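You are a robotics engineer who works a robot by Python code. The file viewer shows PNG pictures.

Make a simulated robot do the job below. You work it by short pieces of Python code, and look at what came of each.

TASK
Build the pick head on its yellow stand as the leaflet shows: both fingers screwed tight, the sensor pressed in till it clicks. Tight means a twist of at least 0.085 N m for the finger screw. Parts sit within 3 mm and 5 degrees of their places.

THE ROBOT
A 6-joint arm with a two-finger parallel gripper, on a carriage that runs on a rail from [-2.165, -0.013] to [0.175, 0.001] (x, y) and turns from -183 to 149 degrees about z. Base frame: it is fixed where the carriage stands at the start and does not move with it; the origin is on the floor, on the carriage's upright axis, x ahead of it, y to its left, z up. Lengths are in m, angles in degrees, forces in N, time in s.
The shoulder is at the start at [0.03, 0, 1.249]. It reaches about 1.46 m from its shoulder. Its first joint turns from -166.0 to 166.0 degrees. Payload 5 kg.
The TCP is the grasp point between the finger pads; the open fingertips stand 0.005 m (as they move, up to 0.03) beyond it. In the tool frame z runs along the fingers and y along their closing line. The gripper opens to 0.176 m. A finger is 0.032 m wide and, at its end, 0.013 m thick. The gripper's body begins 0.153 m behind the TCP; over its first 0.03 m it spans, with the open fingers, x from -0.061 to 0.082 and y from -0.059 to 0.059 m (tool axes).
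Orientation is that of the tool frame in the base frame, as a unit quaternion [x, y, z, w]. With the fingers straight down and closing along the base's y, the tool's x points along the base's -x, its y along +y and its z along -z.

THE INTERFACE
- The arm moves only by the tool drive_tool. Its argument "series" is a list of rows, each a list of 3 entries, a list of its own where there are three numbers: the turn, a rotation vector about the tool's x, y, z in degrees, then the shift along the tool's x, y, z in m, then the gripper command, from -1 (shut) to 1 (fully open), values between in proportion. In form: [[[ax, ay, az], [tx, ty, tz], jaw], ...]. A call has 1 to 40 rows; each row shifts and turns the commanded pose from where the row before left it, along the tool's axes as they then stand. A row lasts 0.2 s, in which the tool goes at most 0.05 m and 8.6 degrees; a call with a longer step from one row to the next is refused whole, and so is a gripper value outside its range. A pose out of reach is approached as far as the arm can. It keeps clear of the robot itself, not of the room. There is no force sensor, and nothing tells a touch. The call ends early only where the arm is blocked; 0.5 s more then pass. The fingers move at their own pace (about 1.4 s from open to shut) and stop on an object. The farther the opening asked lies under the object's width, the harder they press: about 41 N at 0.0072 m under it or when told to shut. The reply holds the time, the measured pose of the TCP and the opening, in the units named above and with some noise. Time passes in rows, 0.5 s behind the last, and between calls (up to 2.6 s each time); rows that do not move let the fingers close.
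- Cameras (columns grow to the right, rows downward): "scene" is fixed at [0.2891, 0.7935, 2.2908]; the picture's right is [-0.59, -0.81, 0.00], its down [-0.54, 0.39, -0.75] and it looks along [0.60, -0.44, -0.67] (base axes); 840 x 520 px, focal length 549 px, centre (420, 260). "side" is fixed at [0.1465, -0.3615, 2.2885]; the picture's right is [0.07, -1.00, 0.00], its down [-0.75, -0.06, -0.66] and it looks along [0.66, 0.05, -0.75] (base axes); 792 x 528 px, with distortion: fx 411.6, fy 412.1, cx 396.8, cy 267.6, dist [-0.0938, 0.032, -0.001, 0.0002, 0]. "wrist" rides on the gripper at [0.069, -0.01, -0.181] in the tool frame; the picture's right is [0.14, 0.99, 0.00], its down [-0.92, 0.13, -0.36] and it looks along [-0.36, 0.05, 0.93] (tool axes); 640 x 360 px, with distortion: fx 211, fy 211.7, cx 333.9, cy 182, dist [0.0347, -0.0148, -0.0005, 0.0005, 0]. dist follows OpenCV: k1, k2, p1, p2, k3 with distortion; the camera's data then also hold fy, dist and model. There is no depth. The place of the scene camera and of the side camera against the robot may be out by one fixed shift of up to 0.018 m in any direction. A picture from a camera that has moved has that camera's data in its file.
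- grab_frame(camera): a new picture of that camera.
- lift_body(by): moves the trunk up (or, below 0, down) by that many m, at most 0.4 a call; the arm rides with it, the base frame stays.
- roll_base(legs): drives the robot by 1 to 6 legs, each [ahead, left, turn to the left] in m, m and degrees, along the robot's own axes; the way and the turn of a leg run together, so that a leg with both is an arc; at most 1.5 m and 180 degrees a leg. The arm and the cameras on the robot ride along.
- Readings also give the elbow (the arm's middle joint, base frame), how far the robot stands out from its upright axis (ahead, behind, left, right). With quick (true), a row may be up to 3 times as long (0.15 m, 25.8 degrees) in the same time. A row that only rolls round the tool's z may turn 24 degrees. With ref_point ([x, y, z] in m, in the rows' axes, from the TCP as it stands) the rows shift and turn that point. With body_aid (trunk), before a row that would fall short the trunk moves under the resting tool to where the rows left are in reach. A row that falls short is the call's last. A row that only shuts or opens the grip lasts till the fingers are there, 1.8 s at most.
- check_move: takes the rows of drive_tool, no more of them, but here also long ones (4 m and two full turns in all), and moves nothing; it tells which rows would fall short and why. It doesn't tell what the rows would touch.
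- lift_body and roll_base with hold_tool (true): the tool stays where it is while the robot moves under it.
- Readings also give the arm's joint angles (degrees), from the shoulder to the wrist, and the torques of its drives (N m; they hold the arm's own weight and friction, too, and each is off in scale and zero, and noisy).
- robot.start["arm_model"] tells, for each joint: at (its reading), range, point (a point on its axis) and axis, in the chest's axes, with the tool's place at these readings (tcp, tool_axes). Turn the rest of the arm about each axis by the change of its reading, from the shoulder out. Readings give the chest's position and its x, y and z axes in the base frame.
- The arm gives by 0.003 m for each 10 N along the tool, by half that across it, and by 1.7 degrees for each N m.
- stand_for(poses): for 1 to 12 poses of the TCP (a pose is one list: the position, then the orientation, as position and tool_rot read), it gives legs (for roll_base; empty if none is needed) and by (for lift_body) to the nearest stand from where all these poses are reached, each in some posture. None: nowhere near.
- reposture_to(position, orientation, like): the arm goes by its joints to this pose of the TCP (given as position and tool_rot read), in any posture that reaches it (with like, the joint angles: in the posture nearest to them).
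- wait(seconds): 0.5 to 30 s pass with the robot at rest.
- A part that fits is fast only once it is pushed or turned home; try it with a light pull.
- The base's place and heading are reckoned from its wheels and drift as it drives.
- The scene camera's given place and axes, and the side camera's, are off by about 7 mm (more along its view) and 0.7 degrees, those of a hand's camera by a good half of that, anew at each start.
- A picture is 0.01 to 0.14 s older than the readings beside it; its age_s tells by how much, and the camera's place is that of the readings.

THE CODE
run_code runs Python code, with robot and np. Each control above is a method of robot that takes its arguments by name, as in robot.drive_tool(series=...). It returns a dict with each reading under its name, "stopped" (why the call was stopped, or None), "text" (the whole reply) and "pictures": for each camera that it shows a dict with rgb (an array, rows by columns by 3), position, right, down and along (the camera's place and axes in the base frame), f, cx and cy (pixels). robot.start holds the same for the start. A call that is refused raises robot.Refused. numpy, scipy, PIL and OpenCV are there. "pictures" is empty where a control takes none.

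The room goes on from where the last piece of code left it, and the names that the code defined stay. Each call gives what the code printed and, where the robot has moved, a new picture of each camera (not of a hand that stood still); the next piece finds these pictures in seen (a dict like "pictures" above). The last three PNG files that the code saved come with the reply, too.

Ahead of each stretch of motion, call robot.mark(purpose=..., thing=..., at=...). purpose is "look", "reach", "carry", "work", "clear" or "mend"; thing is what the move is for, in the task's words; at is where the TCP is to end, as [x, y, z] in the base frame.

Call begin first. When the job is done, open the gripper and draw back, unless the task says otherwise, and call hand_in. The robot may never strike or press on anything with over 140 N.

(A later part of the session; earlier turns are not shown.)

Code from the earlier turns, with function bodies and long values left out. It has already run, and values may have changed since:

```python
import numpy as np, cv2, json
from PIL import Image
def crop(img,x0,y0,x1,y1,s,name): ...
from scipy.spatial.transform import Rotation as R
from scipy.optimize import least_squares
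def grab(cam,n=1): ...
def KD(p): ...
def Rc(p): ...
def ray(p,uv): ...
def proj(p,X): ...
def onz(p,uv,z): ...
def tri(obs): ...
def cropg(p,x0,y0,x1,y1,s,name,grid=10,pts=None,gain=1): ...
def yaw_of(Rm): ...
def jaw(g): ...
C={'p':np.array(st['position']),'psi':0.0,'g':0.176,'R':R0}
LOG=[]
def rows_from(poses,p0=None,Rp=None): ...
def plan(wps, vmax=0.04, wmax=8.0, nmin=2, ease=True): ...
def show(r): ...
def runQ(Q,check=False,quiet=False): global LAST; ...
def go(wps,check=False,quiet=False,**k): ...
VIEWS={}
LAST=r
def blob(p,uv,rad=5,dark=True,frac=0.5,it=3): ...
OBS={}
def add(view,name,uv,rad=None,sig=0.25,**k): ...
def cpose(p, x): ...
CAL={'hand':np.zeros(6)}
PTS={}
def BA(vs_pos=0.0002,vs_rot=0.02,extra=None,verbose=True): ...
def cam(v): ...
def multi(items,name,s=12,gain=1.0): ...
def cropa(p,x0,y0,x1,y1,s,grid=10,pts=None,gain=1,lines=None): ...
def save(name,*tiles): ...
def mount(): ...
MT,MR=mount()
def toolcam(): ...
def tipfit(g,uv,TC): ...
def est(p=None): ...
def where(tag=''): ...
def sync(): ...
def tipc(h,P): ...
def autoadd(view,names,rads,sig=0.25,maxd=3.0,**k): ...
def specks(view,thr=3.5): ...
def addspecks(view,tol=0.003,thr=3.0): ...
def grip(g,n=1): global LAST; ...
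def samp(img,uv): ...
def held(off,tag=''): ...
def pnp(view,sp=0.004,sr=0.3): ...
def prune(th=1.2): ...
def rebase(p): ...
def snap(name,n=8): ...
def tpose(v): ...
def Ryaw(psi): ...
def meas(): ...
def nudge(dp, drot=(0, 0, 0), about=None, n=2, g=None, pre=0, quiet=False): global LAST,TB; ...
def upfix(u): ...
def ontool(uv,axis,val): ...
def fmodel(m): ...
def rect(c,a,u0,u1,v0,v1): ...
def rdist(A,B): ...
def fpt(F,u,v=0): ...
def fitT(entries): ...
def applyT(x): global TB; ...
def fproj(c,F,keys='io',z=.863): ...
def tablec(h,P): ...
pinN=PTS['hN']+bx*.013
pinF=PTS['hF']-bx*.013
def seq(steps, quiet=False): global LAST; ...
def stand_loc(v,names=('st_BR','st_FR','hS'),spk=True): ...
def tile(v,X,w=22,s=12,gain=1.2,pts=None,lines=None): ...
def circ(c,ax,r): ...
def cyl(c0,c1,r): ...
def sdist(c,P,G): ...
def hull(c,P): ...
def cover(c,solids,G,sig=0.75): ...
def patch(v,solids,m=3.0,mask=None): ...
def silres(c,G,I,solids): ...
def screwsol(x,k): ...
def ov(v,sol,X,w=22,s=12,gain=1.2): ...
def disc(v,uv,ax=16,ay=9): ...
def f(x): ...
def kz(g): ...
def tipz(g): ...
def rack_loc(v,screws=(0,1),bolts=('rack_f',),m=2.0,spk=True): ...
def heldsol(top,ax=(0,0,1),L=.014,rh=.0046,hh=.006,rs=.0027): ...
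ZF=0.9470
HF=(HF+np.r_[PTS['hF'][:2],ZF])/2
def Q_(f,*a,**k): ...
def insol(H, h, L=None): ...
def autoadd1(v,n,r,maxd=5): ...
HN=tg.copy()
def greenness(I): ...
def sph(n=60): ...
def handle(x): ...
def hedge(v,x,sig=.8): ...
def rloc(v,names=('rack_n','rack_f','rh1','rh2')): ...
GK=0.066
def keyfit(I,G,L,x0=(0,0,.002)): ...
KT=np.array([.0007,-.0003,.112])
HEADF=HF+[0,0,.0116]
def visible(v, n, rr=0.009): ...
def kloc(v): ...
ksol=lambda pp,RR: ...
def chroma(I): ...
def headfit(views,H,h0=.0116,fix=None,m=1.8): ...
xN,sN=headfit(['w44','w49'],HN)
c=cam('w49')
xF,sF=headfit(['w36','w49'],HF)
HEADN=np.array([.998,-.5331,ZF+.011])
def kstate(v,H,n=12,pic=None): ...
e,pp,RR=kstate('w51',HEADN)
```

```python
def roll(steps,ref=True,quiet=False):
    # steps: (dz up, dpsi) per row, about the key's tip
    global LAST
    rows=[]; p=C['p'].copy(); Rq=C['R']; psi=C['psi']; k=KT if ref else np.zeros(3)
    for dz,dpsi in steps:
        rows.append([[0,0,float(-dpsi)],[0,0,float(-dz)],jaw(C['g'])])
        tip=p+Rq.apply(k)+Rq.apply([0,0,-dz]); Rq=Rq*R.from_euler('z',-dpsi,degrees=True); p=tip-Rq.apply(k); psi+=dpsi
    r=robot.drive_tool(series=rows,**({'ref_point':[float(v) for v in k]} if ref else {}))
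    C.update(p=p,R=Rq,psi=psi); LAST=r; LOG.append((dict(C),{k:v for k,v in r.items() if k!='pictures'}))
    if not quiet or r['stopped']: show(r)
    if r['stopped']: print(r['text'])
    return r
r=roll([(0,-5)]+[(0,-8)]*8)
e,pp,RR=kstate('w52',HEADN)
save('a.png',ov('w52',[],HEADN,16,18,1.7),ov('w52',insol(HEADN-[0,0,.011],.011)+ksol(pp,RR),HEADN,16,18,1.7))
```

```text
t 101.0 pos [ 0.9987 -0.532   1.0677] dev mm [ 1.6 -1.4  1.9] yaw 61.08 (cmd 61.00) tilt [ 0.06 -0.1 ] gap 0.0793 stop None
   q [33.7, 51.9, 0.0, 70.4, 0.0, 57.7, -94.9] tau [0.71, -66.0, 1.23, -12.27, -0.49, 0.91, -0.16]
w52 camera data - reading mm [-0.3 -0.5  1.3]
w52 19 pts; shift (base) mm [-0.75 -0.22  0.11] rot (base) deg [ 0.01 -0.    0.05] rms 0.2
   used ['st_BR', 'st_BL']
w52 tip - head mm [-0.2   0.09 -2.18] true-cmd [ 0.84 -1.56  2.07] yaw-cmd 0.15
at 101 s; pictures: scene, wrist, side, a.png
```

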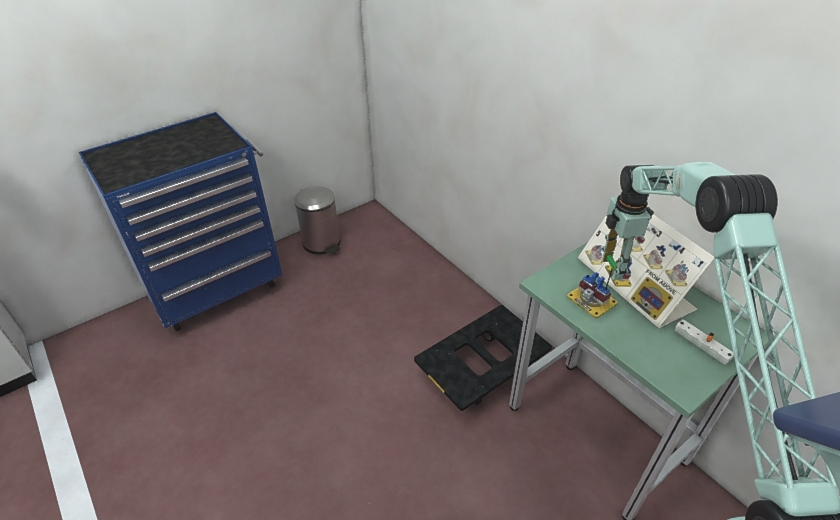

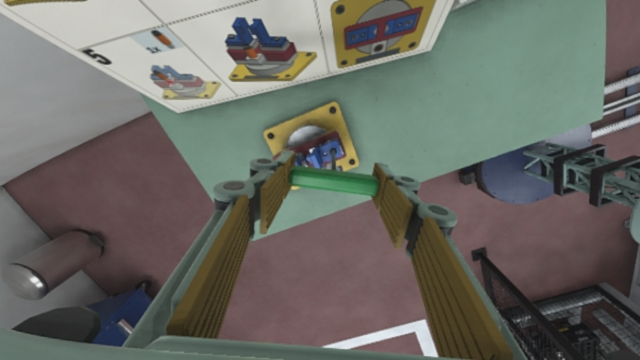

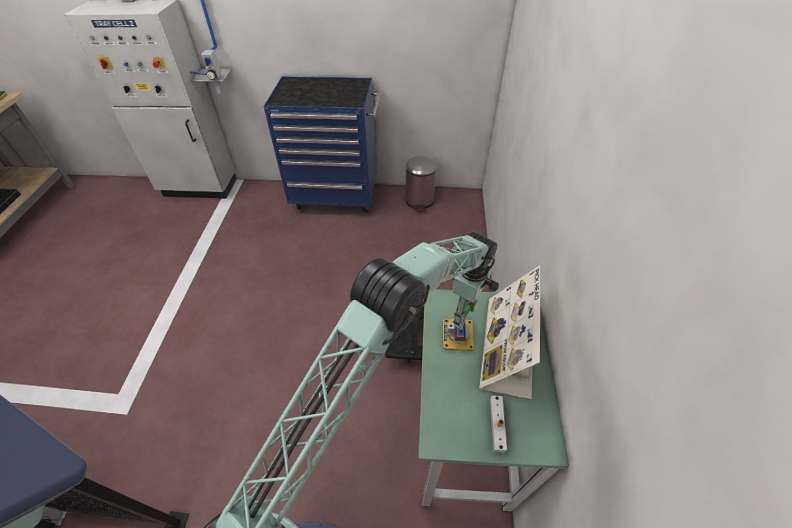

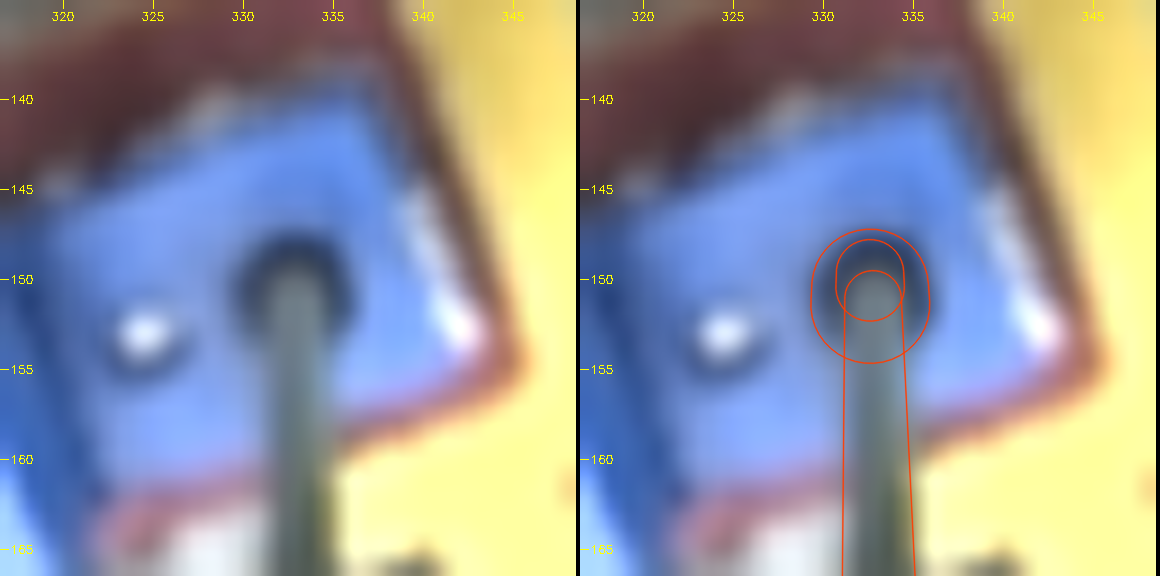

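```python
def prof(total,vmax=22.,ramp=(.45,)):
    r_=list(ramp); n=int(np.ceil(abs(total)/vmax-2*sum(r_)-1e-9)); w=np.array(r_+[1]*max(n,0)+r_[::-1]); return list(w/w.sum()*total)
steps=[(0,a) for a in prof(-200-C['psi'],20)]
print(robot.check_move(series=[[[0,0,-a],[0,0,0],jaw(GK)] for _,a in steps])['text'])
r=roll(steps)
e,pp,RR=kstate('w53',HEADN)
save('a.png',ov('w53',[],HEADN,16,18,1.7),ov('w53',insol(HEADN-[0,0,.011],.011)+ksol(pp,RR),HEADN,16,18,1.7))
```

```text
every row is in reach
t 104.5 pos [ 0.9979 -0.5325  1.0669] dev mm [ 1.7 -1.1  1.1] yaw 160.19 (cmd -200.00) tilt [0. 0.] gap 0.0793 stop None
   q [33.7, 51.9, 0.0, 70.5, 0.0, 57.6, 166.0] tau [0.1, -69.33, -0.15, -11.22, -0.52, 0.97, -0.05]
w53 camera data - reading mm [2.3 0.5 0.8]
w53 11 pts; shift (base) mm [-0.19 -0.39  0.29] rot (base) deg [0.   0.02 0.01] rms 0.2
   used ['st_BR', 'st_FR', 'st_FL', 'st_BL', 'hS']
w53 tip - head mm [ 0.26  0.24 -2.78] true-cmd [ 1.41 -1.48  1.47] yaw-cmd 0.21
at 104 s; pictures: scene, wrist, side, a.png
```

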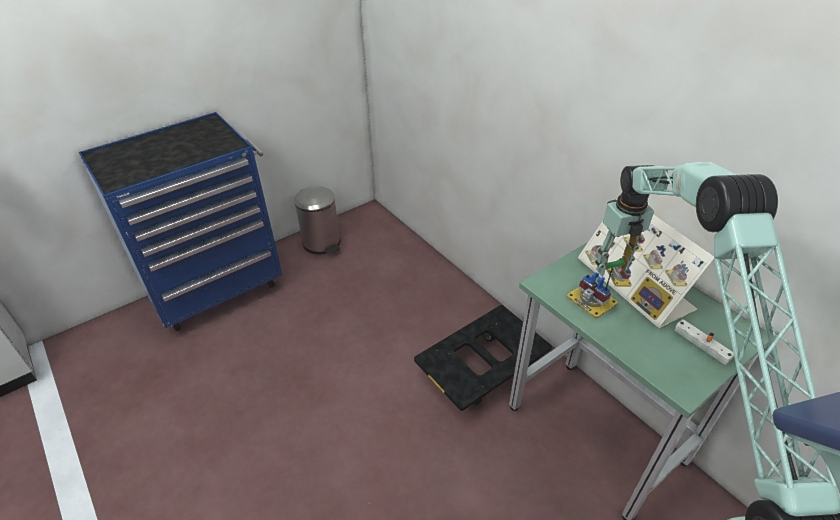

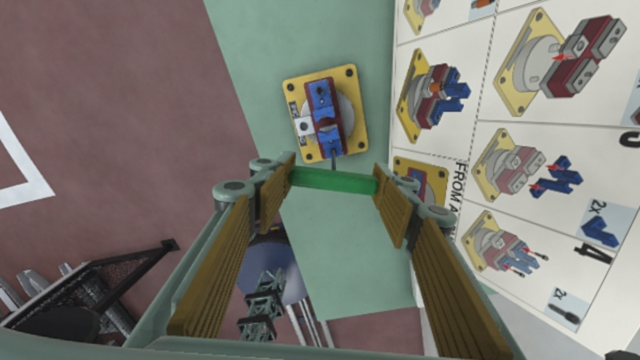

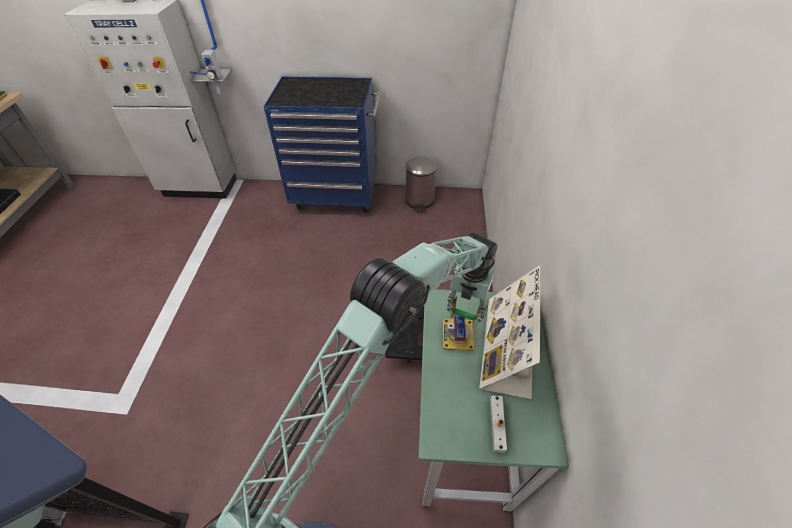

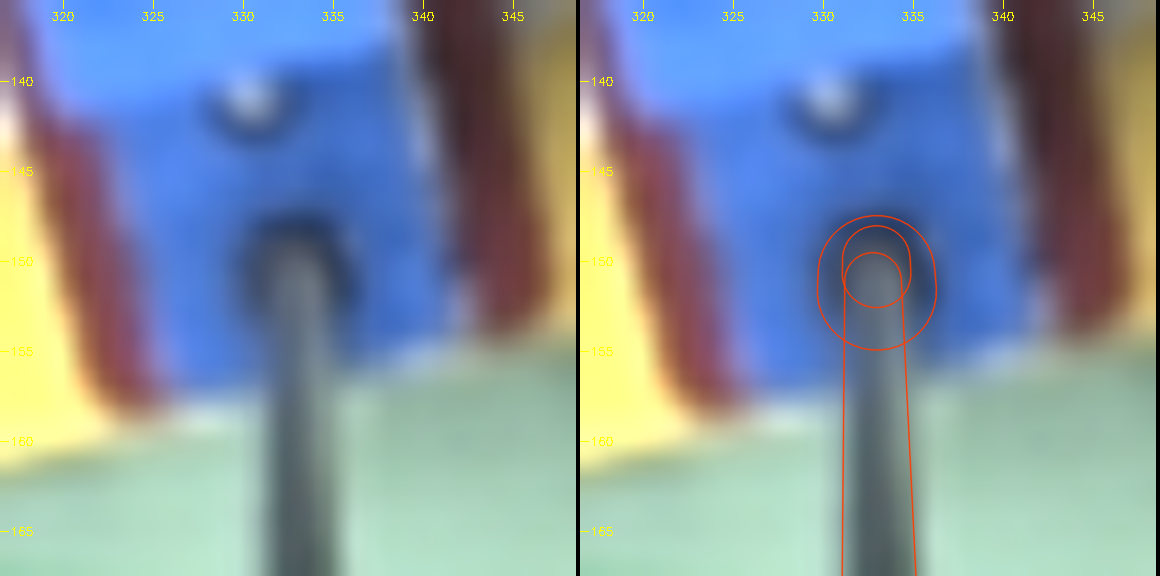

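```python
LF=np.array([[0.7874,-0.7598,1.123],[0.8079,-0.6068,0.8699],[1.2221,-0.6672,0.8703],[1.2029,-0.8196,1.1264]])
LC=LF.mean(0); LN=np.linalg.svd(LF-LC)[2][2]; LN*=np.sign(LN[1])
GM=np.ones((360,640),np.uint8); cv2.fillPoly(GM,[np.int32([(140,360),(200,190),(245,148),(300,143),(345,143),(385,153),(425,170),(470,210),(540,360)])],0); GM[298:,:130]=0; GM[325:]=0
YY,XX=np.mgrid[0:360,0:640]; GUV=np.stack([XX,YY],-1).reshape(-1,2).astype(float)
_K,_D=KD(VIEWS['w49']); NORM=np.c_[cv2.undistortPointsIter(GUV.reshape(-1,1,2),_K,_D,None,None,(3,50,1e-10)).reshape(-1,2),np.ones(len(GUV))]
def onplane(c,d,P0=None,N=None):
    P0=LC if P0 is None else P0; N=LN if N is None else N
    return c['position']+d*(((P0-c['position'])@N)/(d@N))[:,None]
def fastproj(c,X):
    Xc=(X-c['position'])@Rc(c); x=Xc[:,0]/Xc[:,2]; y=Xc[:,1]/Xc[:,2]; r2=x*x+y*y; k1,k2,p1,p2,_=_D; f=1+k1*r2+k2*r2*r2
    return np.c_[_K[0,0]*(x*f+2*p1*x*y+p2*(r2+2*x*x))+_K[0,2],_K[1,1]*(y*f+p1*(r2+2*y*y)+2*p2*x*y)+_K[1,2]],Xc[:,2]
def inleaf(X):
    a=LF[2]-LF[1]; b=LF[0]-LF[1]; uv=np.linalg.lstsq(np.c_[a,b],(X-LF[1]).T,rcond=None)[0]; return (uv>.025).all(0)&(uv<.975).all(0)
def leafmatch(ref,v):
    c=cam(v); cr=cam(ref); X=onplane(c,NORM@Rc(c).T); u,z=fastproj(cr,X)
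    ok=(inleaf(X)&(z>0)&((X-c['position'])@c['along']>0)).reshape(360,640); mx=u[:,0].reshape(360,640).astype(np.float32); my=u[:,1].reshape(360,640).astype(np.float32)
    mx[~ok]=-10; my[~ok]=-10
    W=cv2.remap(VIEWS[ref]['f32'].mean(2),mx,my,cv2.INTER_CUBIC); m=(cv2.remap(GM,mx,my,cv2.INTER_NEAREST)&GM&ok); m[:2]=0;m[-2:]=0;m[:,:2]=0;m[:,-2:]=0; m=cv2.erode(m,np.ones((17,17)))
    I=VIEWS[v]['f32'].mean(2)
    hp=lambda A:np.clip(128+400*np.log((cv2.GaussianBlur(A,(0,0),.7).clip(0)+20)/(cv2.GaussianBlur(A,(0,0),2.5).clip(0)+20)),0,255).astype(np.uint8)
    A,B=hp(W),hp(I); p0=cv2.goodFeaturesToTrack(A,300,.03,7,mask=m,blockSize=5)
    if p0 is None: return np.zeros((0,2)),np.zeros((0,2))
    p1,stt,err=cv2.calcOpticalFlowPyrLK(A,B,p0,None,winSize=(13,13),maxLevel=1,criteria=(3,50,1e-3))
    k=(stt.ravel()>0)&(err.ravel()<14); p0=p0.reshape(-1,2)[k].astype(float); p1=p1.reshape(-1,2)[k].astype(float)
    return proj(cr,onplane(c,ray(c,p0))),p1
# refine the leaflet's plane from views with a wide baseline
prs=[('w49','w52'),('w52','w48'),('w49','w48'),('w49','w53')]
for it in range(2):
    MM=[(a,b)+leafmatch(a,b) for a,b in prs]
    def f(x):
        N=R.from_rotvec([x[1],0,x[2]]).apply(LN)
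        return np.concatenate([(proj(cam(b),onplane(cam(a),ray(cam(a),ua),LC+LN*x[0],N))-ub).ravel() for a,b,ua,ub in MM if len(ua)])
    s=least_squares(f,np.zeros(3),x_scale=1e-3,loss='soft_l1',f_scale=.3); LC=LC+LN*s.x[0]; LN=R.from_rotvec([s.x[1],0,s.x[2]]).apply(LN); print([len(m[2]) for m in MM],s.x,np.median(np.abs(s.fun)))
def fine(ref,v,quiet=False):
    if v==ref: return tpose(v)
    for it in range(2):
        ua,ub=leafmatch(ref,v); cr=cam(ref); X=onplane(cr,ray(cr,ua))
        names=[n for (vv,n) in OBS if vv==v and n in PTS and not(n[0]=='s' and n[1].isdigit())]
        P=np.array([onz(cr,OBS[(ref,n)][0],PTS[n][2]) if (ref,n) in OBS else PTS[n] for n in names]); U=np.array([OBS[(v,n)][0] for n in names])
        def f(x):
            c=cpose(cpose(VIEWS[v],x),CAL['hand'])
            return np.r_[((proj(c,X)-ub)/.3).ravel(),((proj(c,P)-U)/.1).ravel(),x[:3]/.002,x[3:]/np.radians(.07)]
        s=least_squares(f,CAL[v],x_scale=1e-3,loss='soft_l1',f_scale=1); CAL[v]=s.x
    if not quiet: print('  fine',v,len(ua),'pts, median px %.2f'%np.median(np.abs(s.fun[:2*len(ua)])*.3))
    return tpose(v)
for v in['w49','w50','w51','w52','w53']:
    pp,RR=fine('w51',v); print(v,'tip - head',np.round((pp+RR.apply(KT)-HEADN)*1e3,2),'true-cmd',np.round((pp-VIEWS[v]['C']['p'])*1e3,2),'yaw-cmd %.2f'%(((yaw_of(RR)-VIEWS[v]['C']['psi'])+180)%360-180))
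a=cropa(VIEWS['w53'],520,270,610,345,10,grid=0,gain=1.15); Image.fromarray(np.rot90(a)).save('c.png')
```

```text
[44, 46, 54, 74] [ 0.0033 -0.0208 -0.0071] 0.21868658799511564
[45, 48, 62, 80] [-0.     -0.0009 -0.0007] 0.2258637471054996
  fine w49 116 pts, median px 0.03
w49 tip - head [-0.17 -0.55  7.31] true-cmd [ 0.67 -1.13 -0.3 ] yaw-cmd -0.34
  fine w50 120 pts, median px 0.03
w50 tip - head [ 0.62 -0.18  2.08] true-cmd [ 1.15 -1.25  0.33] yaw-cmd 0.13
w51 tip - head [ 0.24  0.02 -1.51] true-cmd [ 1.04 -1.6   2.74] yaw-cmd 0.18
  fine w52 42 pts, median px 0.04
w52 tip - head [-0.05 -0.37 -1.58] true-cmd [ 0.9  -2.23  2.67] yaw-cmd 0.15
  fine w53 75 pts, median px 0.05
w53 tip - head [ 0.21  0.26 -2.34] true-cmd [ 1.17 -1.44  1.91] yaw-cmd 0.17
at 104 s; pictures: c.png
```

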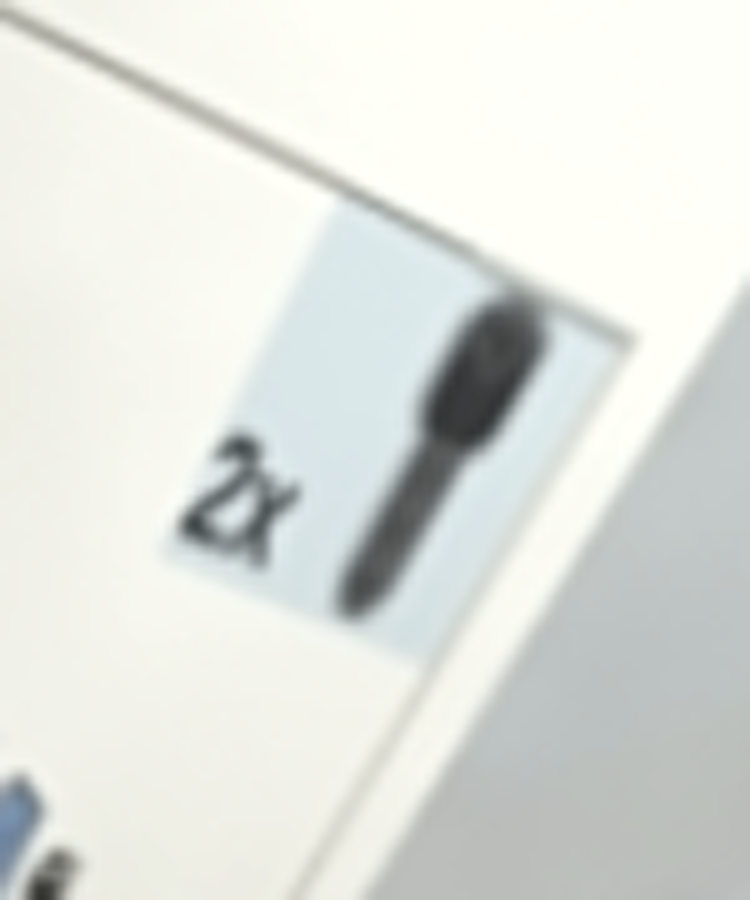

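```python
HIST=[]
def kst(v,H,refs,n=8):
    p=Q_(snap,v,n); Q_(kloc,v)
    ref=min(refs,key=lambda r_:abs(((VIEWS[r_]['C']['psi']-C['psi'])+180)%360-180))
    pp,RR=fine(ref,v,True); e=pp+RR.apply(KT)-H; dy=((yaw_of(RR)-C['psi'])+180)%360-180
    print(v,'psi %.0f'%C['psi'],'ref',ref,'tip-head',np.round(e*1e3,2),'true-cmd',np.round((pp-C['p'])*1e3,2),'yaw-cmd %.2f'%dy,'tau2 %.1f tau7 %.2f'%(LAST['joint torques'][1],LAST['joint torques'][6]),'q7',LAST['joint angles'][6],'gap',LAST['finger_gap'])
    HIST.append((v,C['psi'],e,pp-C['p'],dy)); return e,pp,RR
REFS=['w51','w53']
def back(lift=.008,ang=303):
    return roll([(lift*.45,0),(lift*.55,0)]+[(0,a) for a in prof(ang,23.5,(.3,.7))],quiet=True)
r=back(); show(r)
e,pp,RR=kst('k1',HEADN,REFS)
save('a.png',ov('k1',[],HEADN,16,18,1.7),ov('k1',insol(HEADN-[0,0,.011],.0102)+ksol(pp,RR),HEADN,16,18,1.7))
```

```text
t 108.9 pos [ 0.9983 -0.5319  1.0739] dev mm [ 1.8 -1.1  0.1] yaw 102.50 (cmd 103.00) tilt [ 0.09 -0.07] gap 0.0793 stop None
   q [33.7, 51.5, 0.0, 70.4, -0.1, 57.9, -136.1] tau [0.65, -71.24, 0.69, -15.19, -0.46, 1.17, -0.06]
k1 psi 103 ref w51 tip-head [ 0.41 -0.23  4.81] true-cmd [ 1.32 -1.8   1.05] yaw-cmd -0.46 tau2 -71.2 tau7 -0.06 q7 -136.1 gap 0.0793
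at 109 s; pictures: scene, wrist, side, a.png
```

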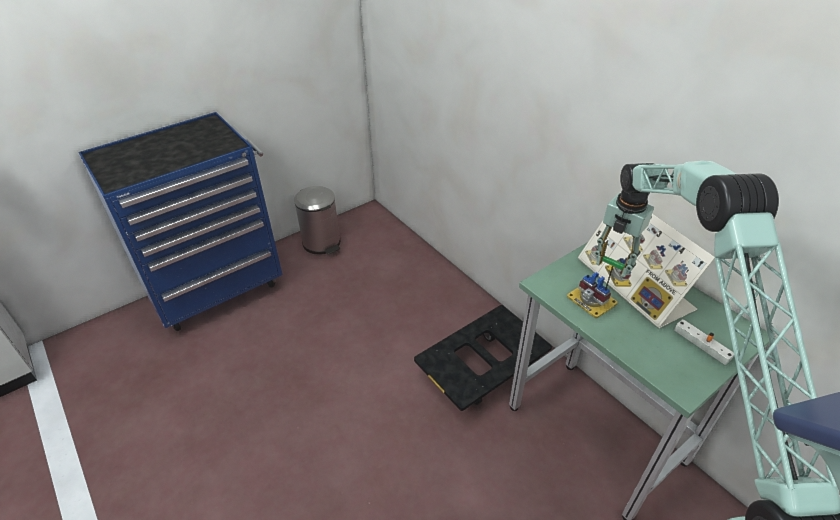

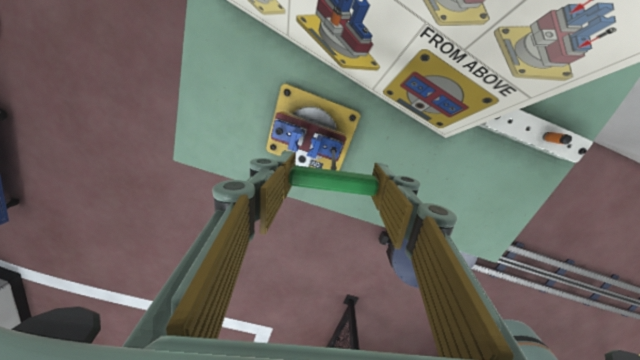

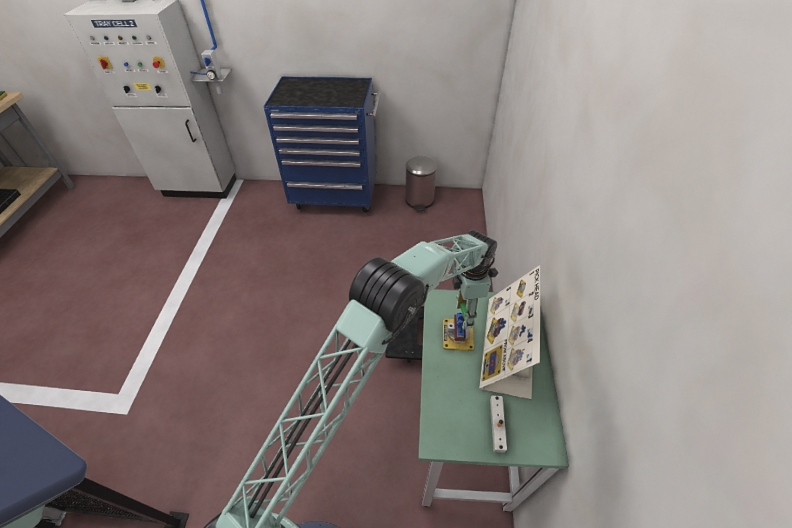

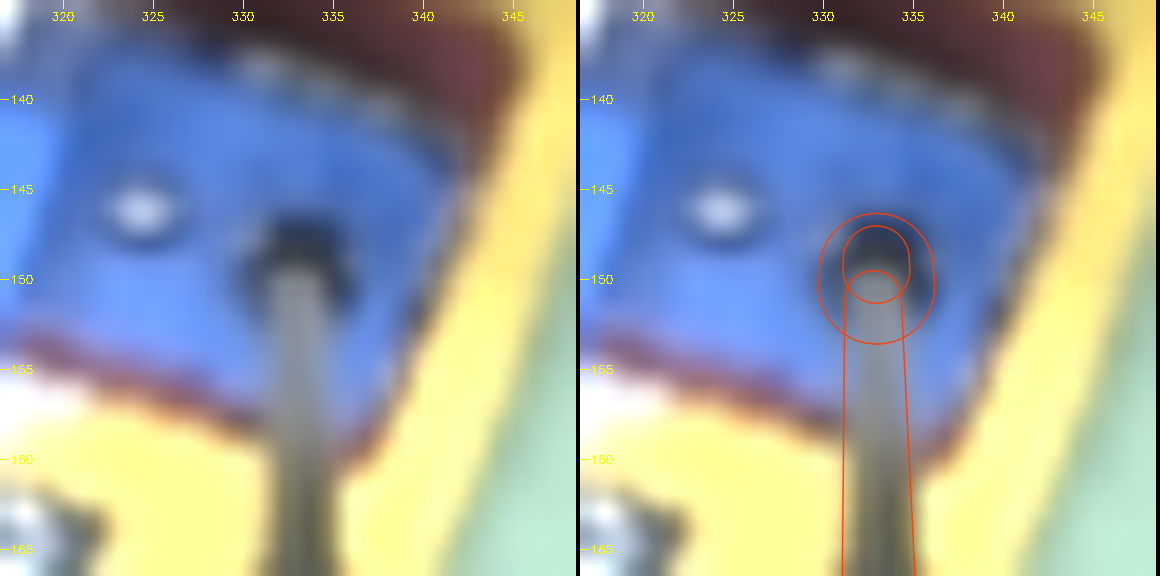

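```python
REFS.append('k1')
def down(dz,n=3): return roll([(-dz*w,0) for w in ([.5,.3,.2] if n==3 else [.6,.4])],quiet=True)
def stroke(to=-200,vmax=22): return roll([(0,a) for a in prof(to-C['psi'],vmax,(.3,.7))],quiet=True)
r=down(.009)
e,pp,RR=kst('k2',HEADN,REFS)
if e[2]<-.0018:
    r=stroke(); e,pp,RR=kst('k3',HEADN,REFS)
```

```text
k2 psi 103 ref k1 tip-head [ 0.07 -0.25 -2.23] true-cmd [ 1.3  -1.89  3.02] yaw-cmd 0.01 tau2 -65.6 tau7 -0.09 q7 -136.5 gap 0.0793
k3 psi -200 ref w53 tip-head [ 0.24  0.13 -3.24] true-cmd [ 1.85 -1.28  2.  ] yaw-cmd 0.07 tau2 -67.7 tau7 -0.08 q7 166.5 gap 0.0793
at 114 s; pictures: scene, wrist, side
```

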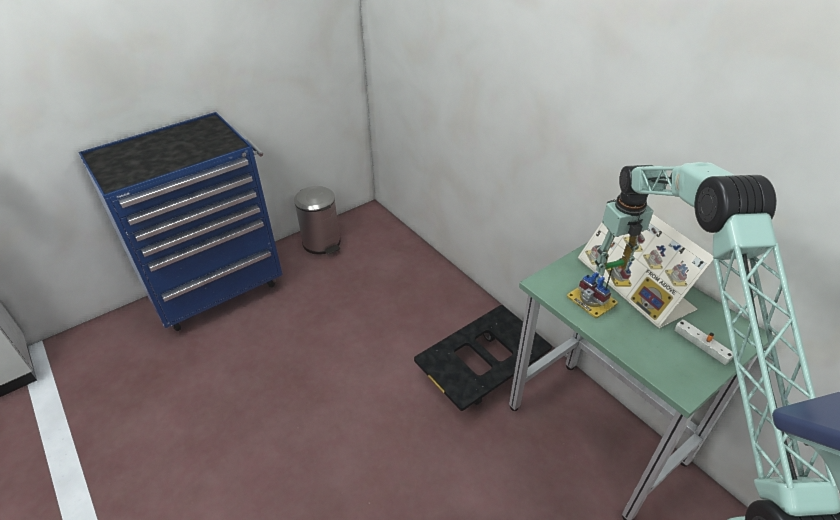

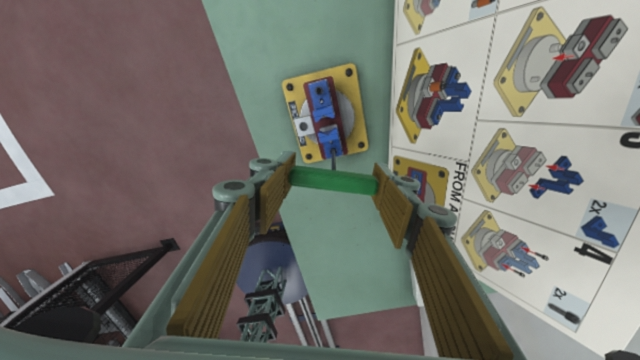

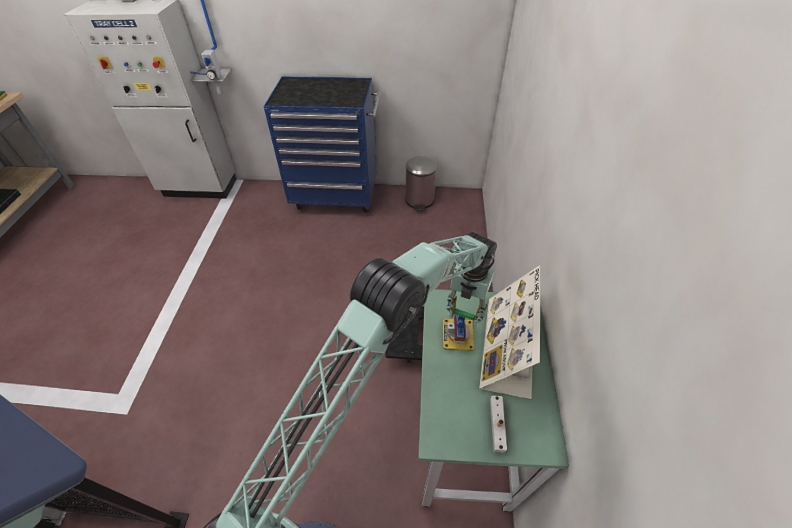

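```python
ea=LF[1]-LF[2]; ea-=LN*(ea@LN); ea/=np.linalg.norm(ea); eb=np.cross(ea,LN); eb*=np.sign(-eb[2])   # right, down on the leaflet
def rectify(v,uv,half,res):
    c=cam(v); X0=onplane(c,ray(c,np.array([uv],float)))[0]; g=np.arange(-half,half,res); A,B=np.meshgrid(g,g)
    u,_=fastproj(c,X0+A.reshape(-1,1)*ea+B.reshape(-1,1)*eb); n=len(g)
    return np.clip(cv2.remap(VIEWS[v]['f32'],u[:,0].reshape(n,n).astype(np.float32),u[:,1].reshape(n,n).astype(np.float32),cv2.INTER_CUBIC)*1.15,0,255).astype(np.uint8)
save('a.png',rectify('w53',(567,312),.02,.00006),rectify('w49',(570,151),.04,.00012))
save('b.png',rectify('w25',(168,118),.045,.0001))
save('c.png',cropa(VIEWS['w45'],340,305,400,360,12,gain=1.3),cropa(VIEWS['w48'],195,150,260,210,11,gain=1.3))
```

```text
at 114 s; pictures: a.png, b.png, c.png
```

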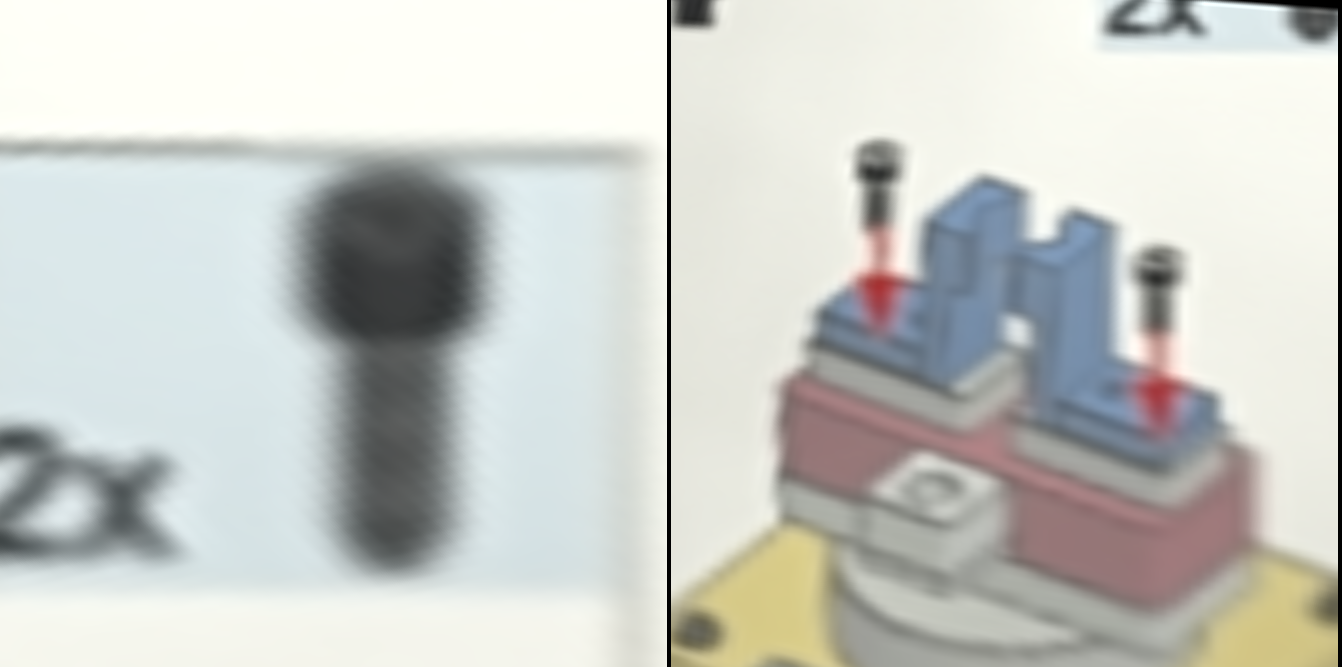

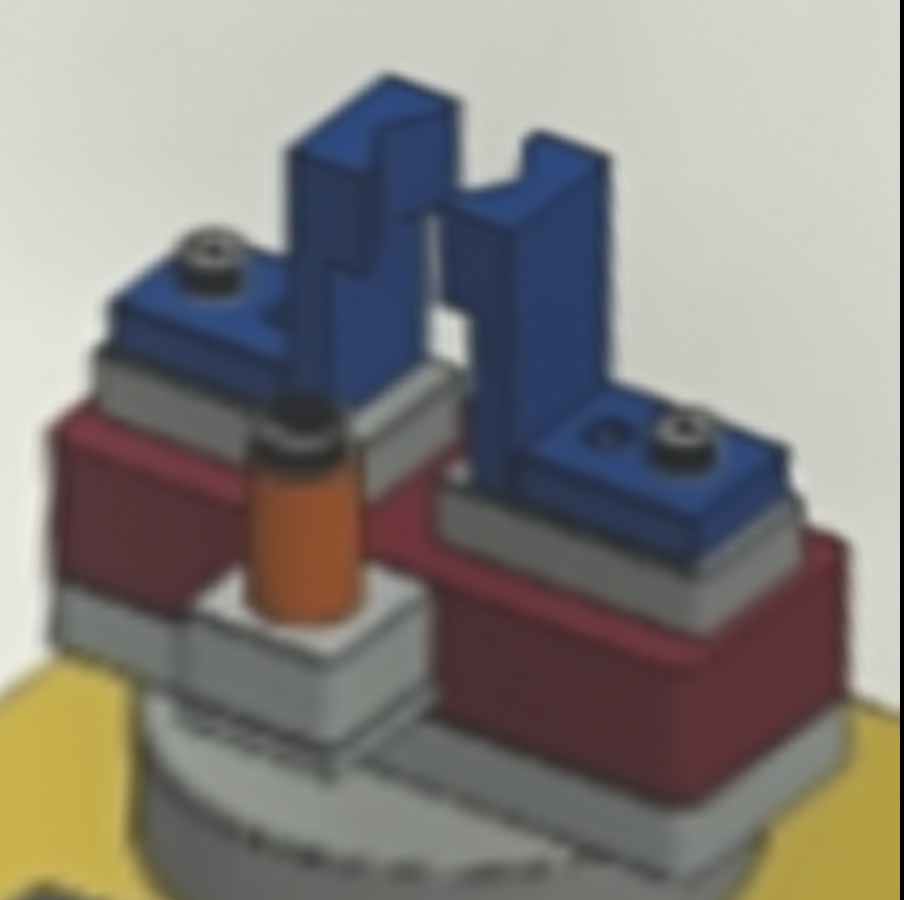

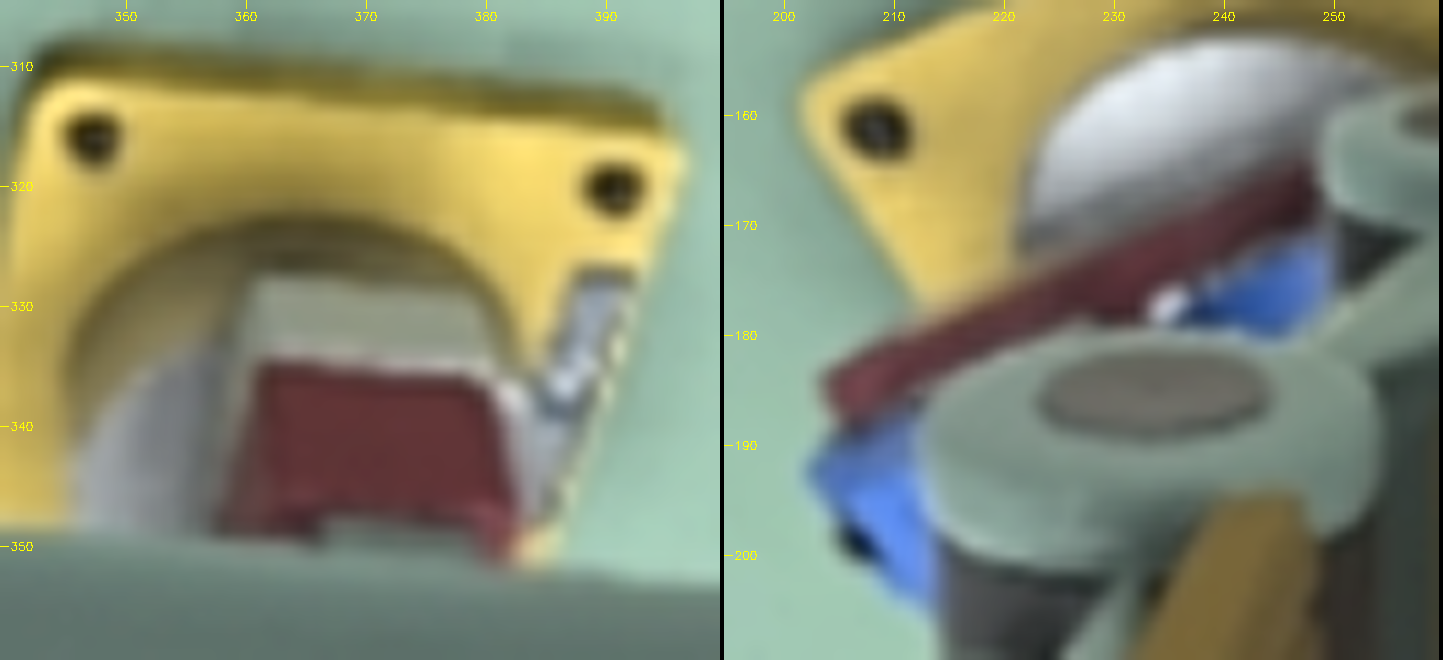

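```python
KN_=[3]
def kk(H):
    KN_[0]+=1; return kst('k%d'%KN_[0],H,REFS)
def reset_key(H,e_seat,aim,lift=.008,pre=.003):
    # out, wind back, in again; returns the state in the socket
    r=back(lift)
    if r['stopped']: return None
    e,pp,RR=kk(H); d=aim-e[:2]
    dz=(e[2]-e_seat)+pre-((pp-C['p'])[2]-.0002)
    if np.linalg.norm(d)>.0006: r=nudge([d[0]*.7,d[1]*.7,-dz],n=3,pre=1,quiet=True)
    else: r=down(dz)
    return kk(H)
aim=np.array([.0001,-.0001]); seat=e[2]
for i in range(2):
    e,pp,RR=reset_key(HEADN,seat,aim)
    if e[2]>seat+.0005: print('not seated'); break
    r=stroke(); e,pp,RR=kk(HEADN); print('advance mm',round((seat-e[2])*1e3,2)); seat=e[2]
    if abs(HIST[-1][4])>.45 or r['stopped']: break
```

```text
k4 psi 103 ref k1 tip-head [ 0.08 -0.    3.63] true-cmd [ 0.93 -1.6   0.88] yaw-cmd -0.34 tau2 -73.8 tau7 0.08 q7 -136.3 gap 0.0793
k5 psi 103 ref k1 tip-head [ 0.03 -0.15 -3.18] true-cmd [ 0.85 -1.66  3.26] yaw-cmd 0.13 tau2 -65.0 tau7 0.20 q7 -136.8 gap 0.0793
k6 psi -200 ref w53 tip-head [ 0.19  0.65 -4.09] true-cmd [ 1.37 -1.09  2.36] yaw-cmd 0.04 tau2 -66.2 tau7 -0.08 q7 166.3 gap 0.0793
advance mm 0.85
k7 psi 103 ref k1 tip-head [0.1  0.75 1.55] true-cmd [ 1.26 -0.72 -0.01] yaw-cmd -0.08 tau2 -73.5 tau7 -0.02 q7 -136.4 gap 0.0793
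k8 psi 103 ref k1 tip-head [ 0.02 -0.32 -3.9 ] true-cmd [ 1.38 -1.79  3.39] yaw-cmd 0.33 tau2 -66.3 tau7 0.14 q7 -137.1 gap 0.0793
k9 psi -200 ref w53 tip-head [ 0.    0.25 -4.96] true-cmd [ 1.29 -0.79  2.34] yaw-cmd 0.05 tau2 -68.2 tau7 0.01 q7 166.3 gap 0.0793
advance mm 0.87
at 133 s; pictures: scene, wrist, side
```

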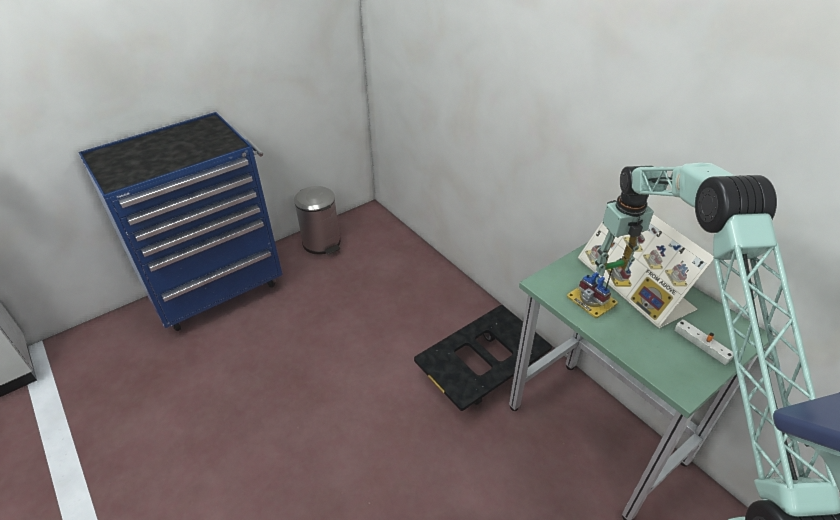

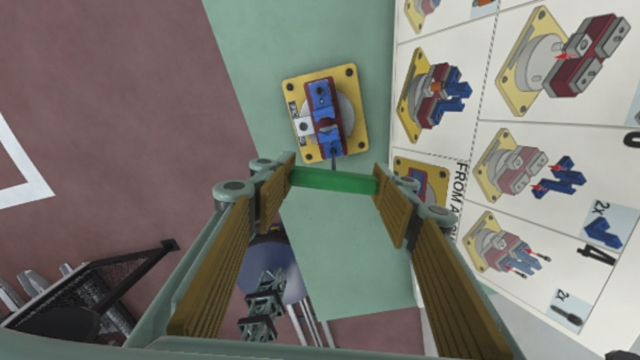

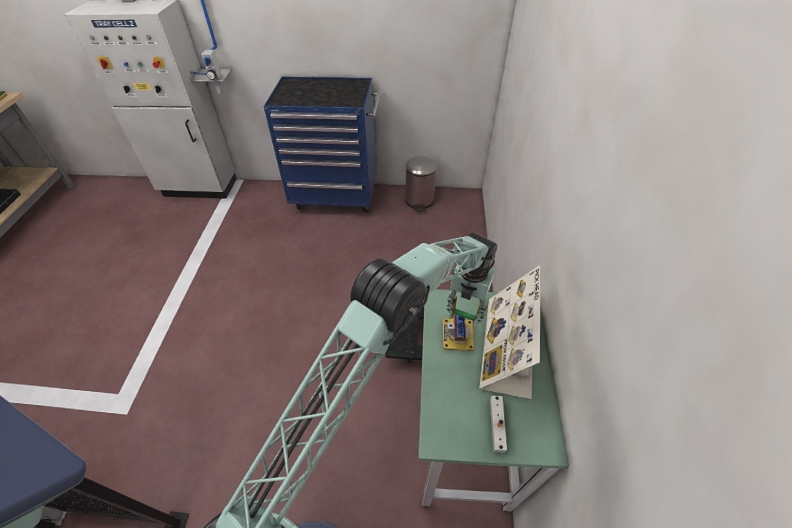

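```python
def hline(p):
    g=p['f32']; q=(g[...,1]-g[...,0])/(g[...,1]+10); us=np.arange(298,366,3); out=[]
    for u in us:
        col=q[160:205,u-1:u+2].mean(1); k=np.nonzero(col>.40)[0]
        if len(k)==0: return np.nan,np.nan
        j=k[-1]; a=g[160+j-2,u,1]-g[160+j-2,u,0]
        out.append(160+j+(col[j]-.40)/(col[j]-col[min(j+1,len(col)-1)]+1e-6))
    s,i=np.polyfit(us-333,out,1); return round(np.degrees(np.arctan(s)),2),round(i,2)
print([hline(VIEWS[v]) for v in('w47','w48','w49','w52','w53','k1','k3','k8','k9')])
def lag(): return ((yaw_of(R.from_quat(LAST['tool_rot']))-C['psi'])+180)%360-180
CREEP=[]
def creep(H,step=25,to=-200,lim=.55):
    while C['psi']>to+1:
        a=max(-step,to-C['psi']); r=roll([(0,a*.55),(0,a*.45)],quiet=True)
        p=grab('wrist',3); ye=((yaw_of(R.from_matrix(Rc(p)@MR.T))-C['psi'])+180)%360-180; h=hline(p); t7=r['joint torques'][6]
        print('psi %.0f lag %.2f / %.2f tau7 %.2f tau2 %.1f z %.4f handle %s gap %.4f'%(C['psi'],lag(),ye,t7,r['joint torques'][1],r['position'][2],h,r['finger_gap']))
        CREEP.append((C['psi'],lag(),ye,t7))
        if r['stopped'] or (lag()+ye)/2>lim or abs(t7)>.33 or abs(h[0]-H0[0])>1.5: return True
    return False
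H0=hline(VIEWS['k9'])
e,pp,RR=reset_key(HEADN,seat,aim)
if e[2]<seat+.0005:
    r=stroke(-95); print(lag(),r['joint torques'][6])
    hit=lag()>.6 or creep(HEADN)
    e,pp,RR=kk(HEADN); print(hit,'advance mm',round((seat-e[2])*1e3,2)); seat=e[2]
```

```text
[(np.float64(6.69), np.float64(189.63)), (np.float64(6.96), np.float64(189.81)), (np.float64(7.27), np.float64(189.72)), (np.float64(7.32), np.float64(189.81)), (np.float64(7.83), np.float64(189.66)), (np.float64(7.38), np.float64(189.94)), (np.float64(7.75), np.float64(189.64)), (np.float64(7.41), np.float64(189.92)), (np.float64(7.73), np.float64(189.65))]
k10 psi 103 ref k1 tip-head [0.61 0.2  1.06] true-cmd [ 1.54 -0.76  0.36] yaw-cmd -0.31 tau2 -72.6 tau7 -0.11 q7 -136.2 gap 0.0793
k11 psi 103 ref k1 tip-head [ 0.09 -0.38 -4.89] true-cmd [ 1.14 -1.2   3.27] yaw-cmd 0.24 tau2 -65.0 tau7 -0.05 q7 -136.8 gap 0.0793
0.3794049708408238 -0.05
psi -120 lag 0.26 / 0.21 tau7 -0.21 tau2 -68.4 z 1.0643 handle (np.float64(6.48), np.float64(189.56)) gap 0.0793
psi -145 lag 0.39 / 0.48 tau7 0.16 tau2 -66.8 z 1.0636 handle (np.float64(6.65), np.float64(189.67)) gap 0.0793
psi -170 lag 0.67 / 0.86 tau7 0.27 tau2 -67.6 z 1.0636 handle (np.float64(7.1), np.float64(189.83)) gap 0.0793
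k12 psi -170 ref w53 tip-head [ 0.22  1.04 -5.56] true-cmd [ 1.21 -0.56  2.6 ] yaw-cmd 0.79 tau2 -67.6 tau7 0.27 q7 135.4 gap 0.0793
True advance mm 0.6
at 144 s; pictures: scene, wrist, side
```

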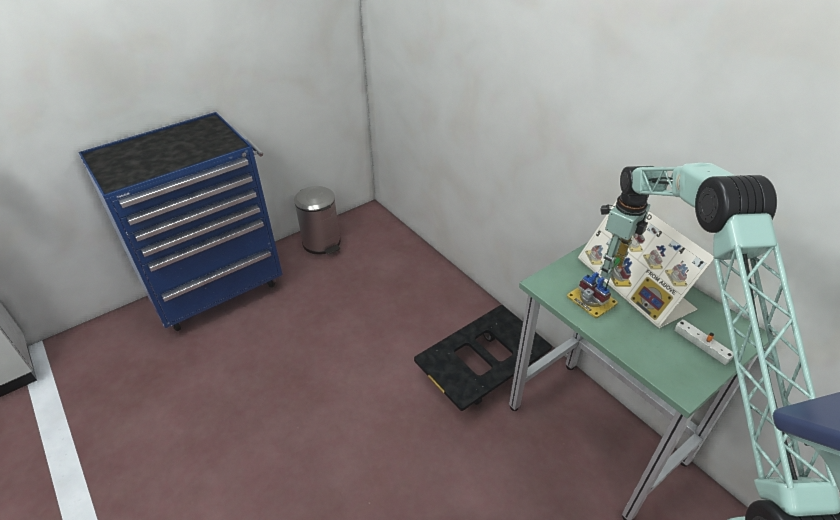

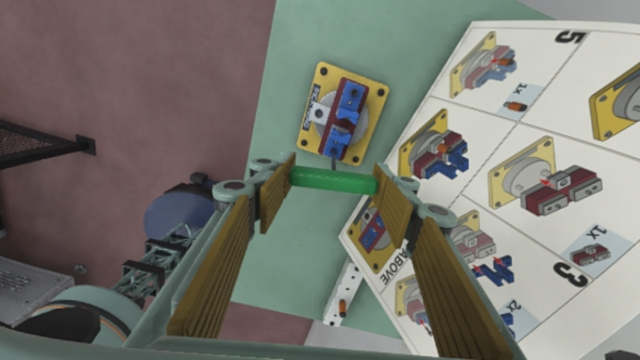

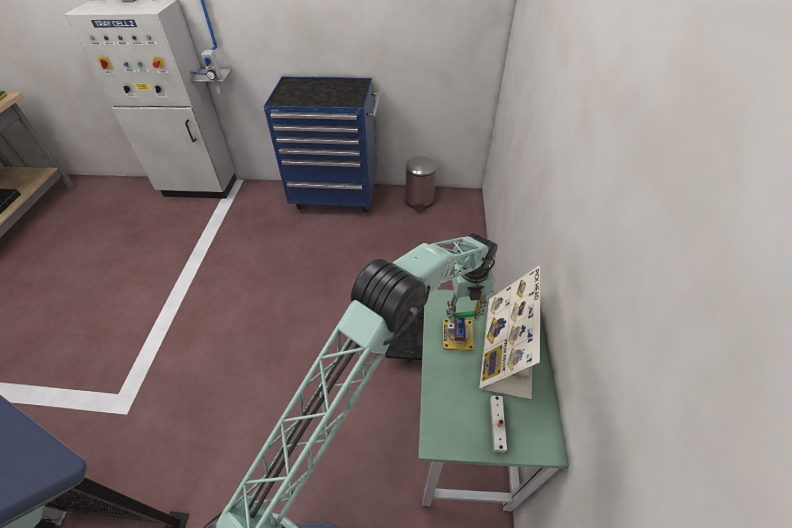

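```python
def hold(n=4):
    global LAST
    ts=[]
    for i in range(n):
        r=robot.wait(seconds=0.5); LAST=r; ts.append(r['joint torques'][6]); print(r['t'],r['joint torques'][6],r['joint angles'][6],round(lag(),2))
    return ts
free=[r['joint torques'][6] for x in LOG if x for c,r in [x] if c['g']!=GK]; print('free tau7 mean %.3f sd %.3f'%(np.mean(free),np.std(free)))
ts=hold(3); print(np.mean(ts+[.27])-np.mean(free))
SEATN=seat
```

```text
free tau7 mean -0.029 sd 0.096
144.9 0.34 135.4 0.67
145.4 0.36 135.5 0.67
145.9 0.32 135.5 0.55
0.3511956521739131
at 146 s; pictures: scene, wrist, side
```

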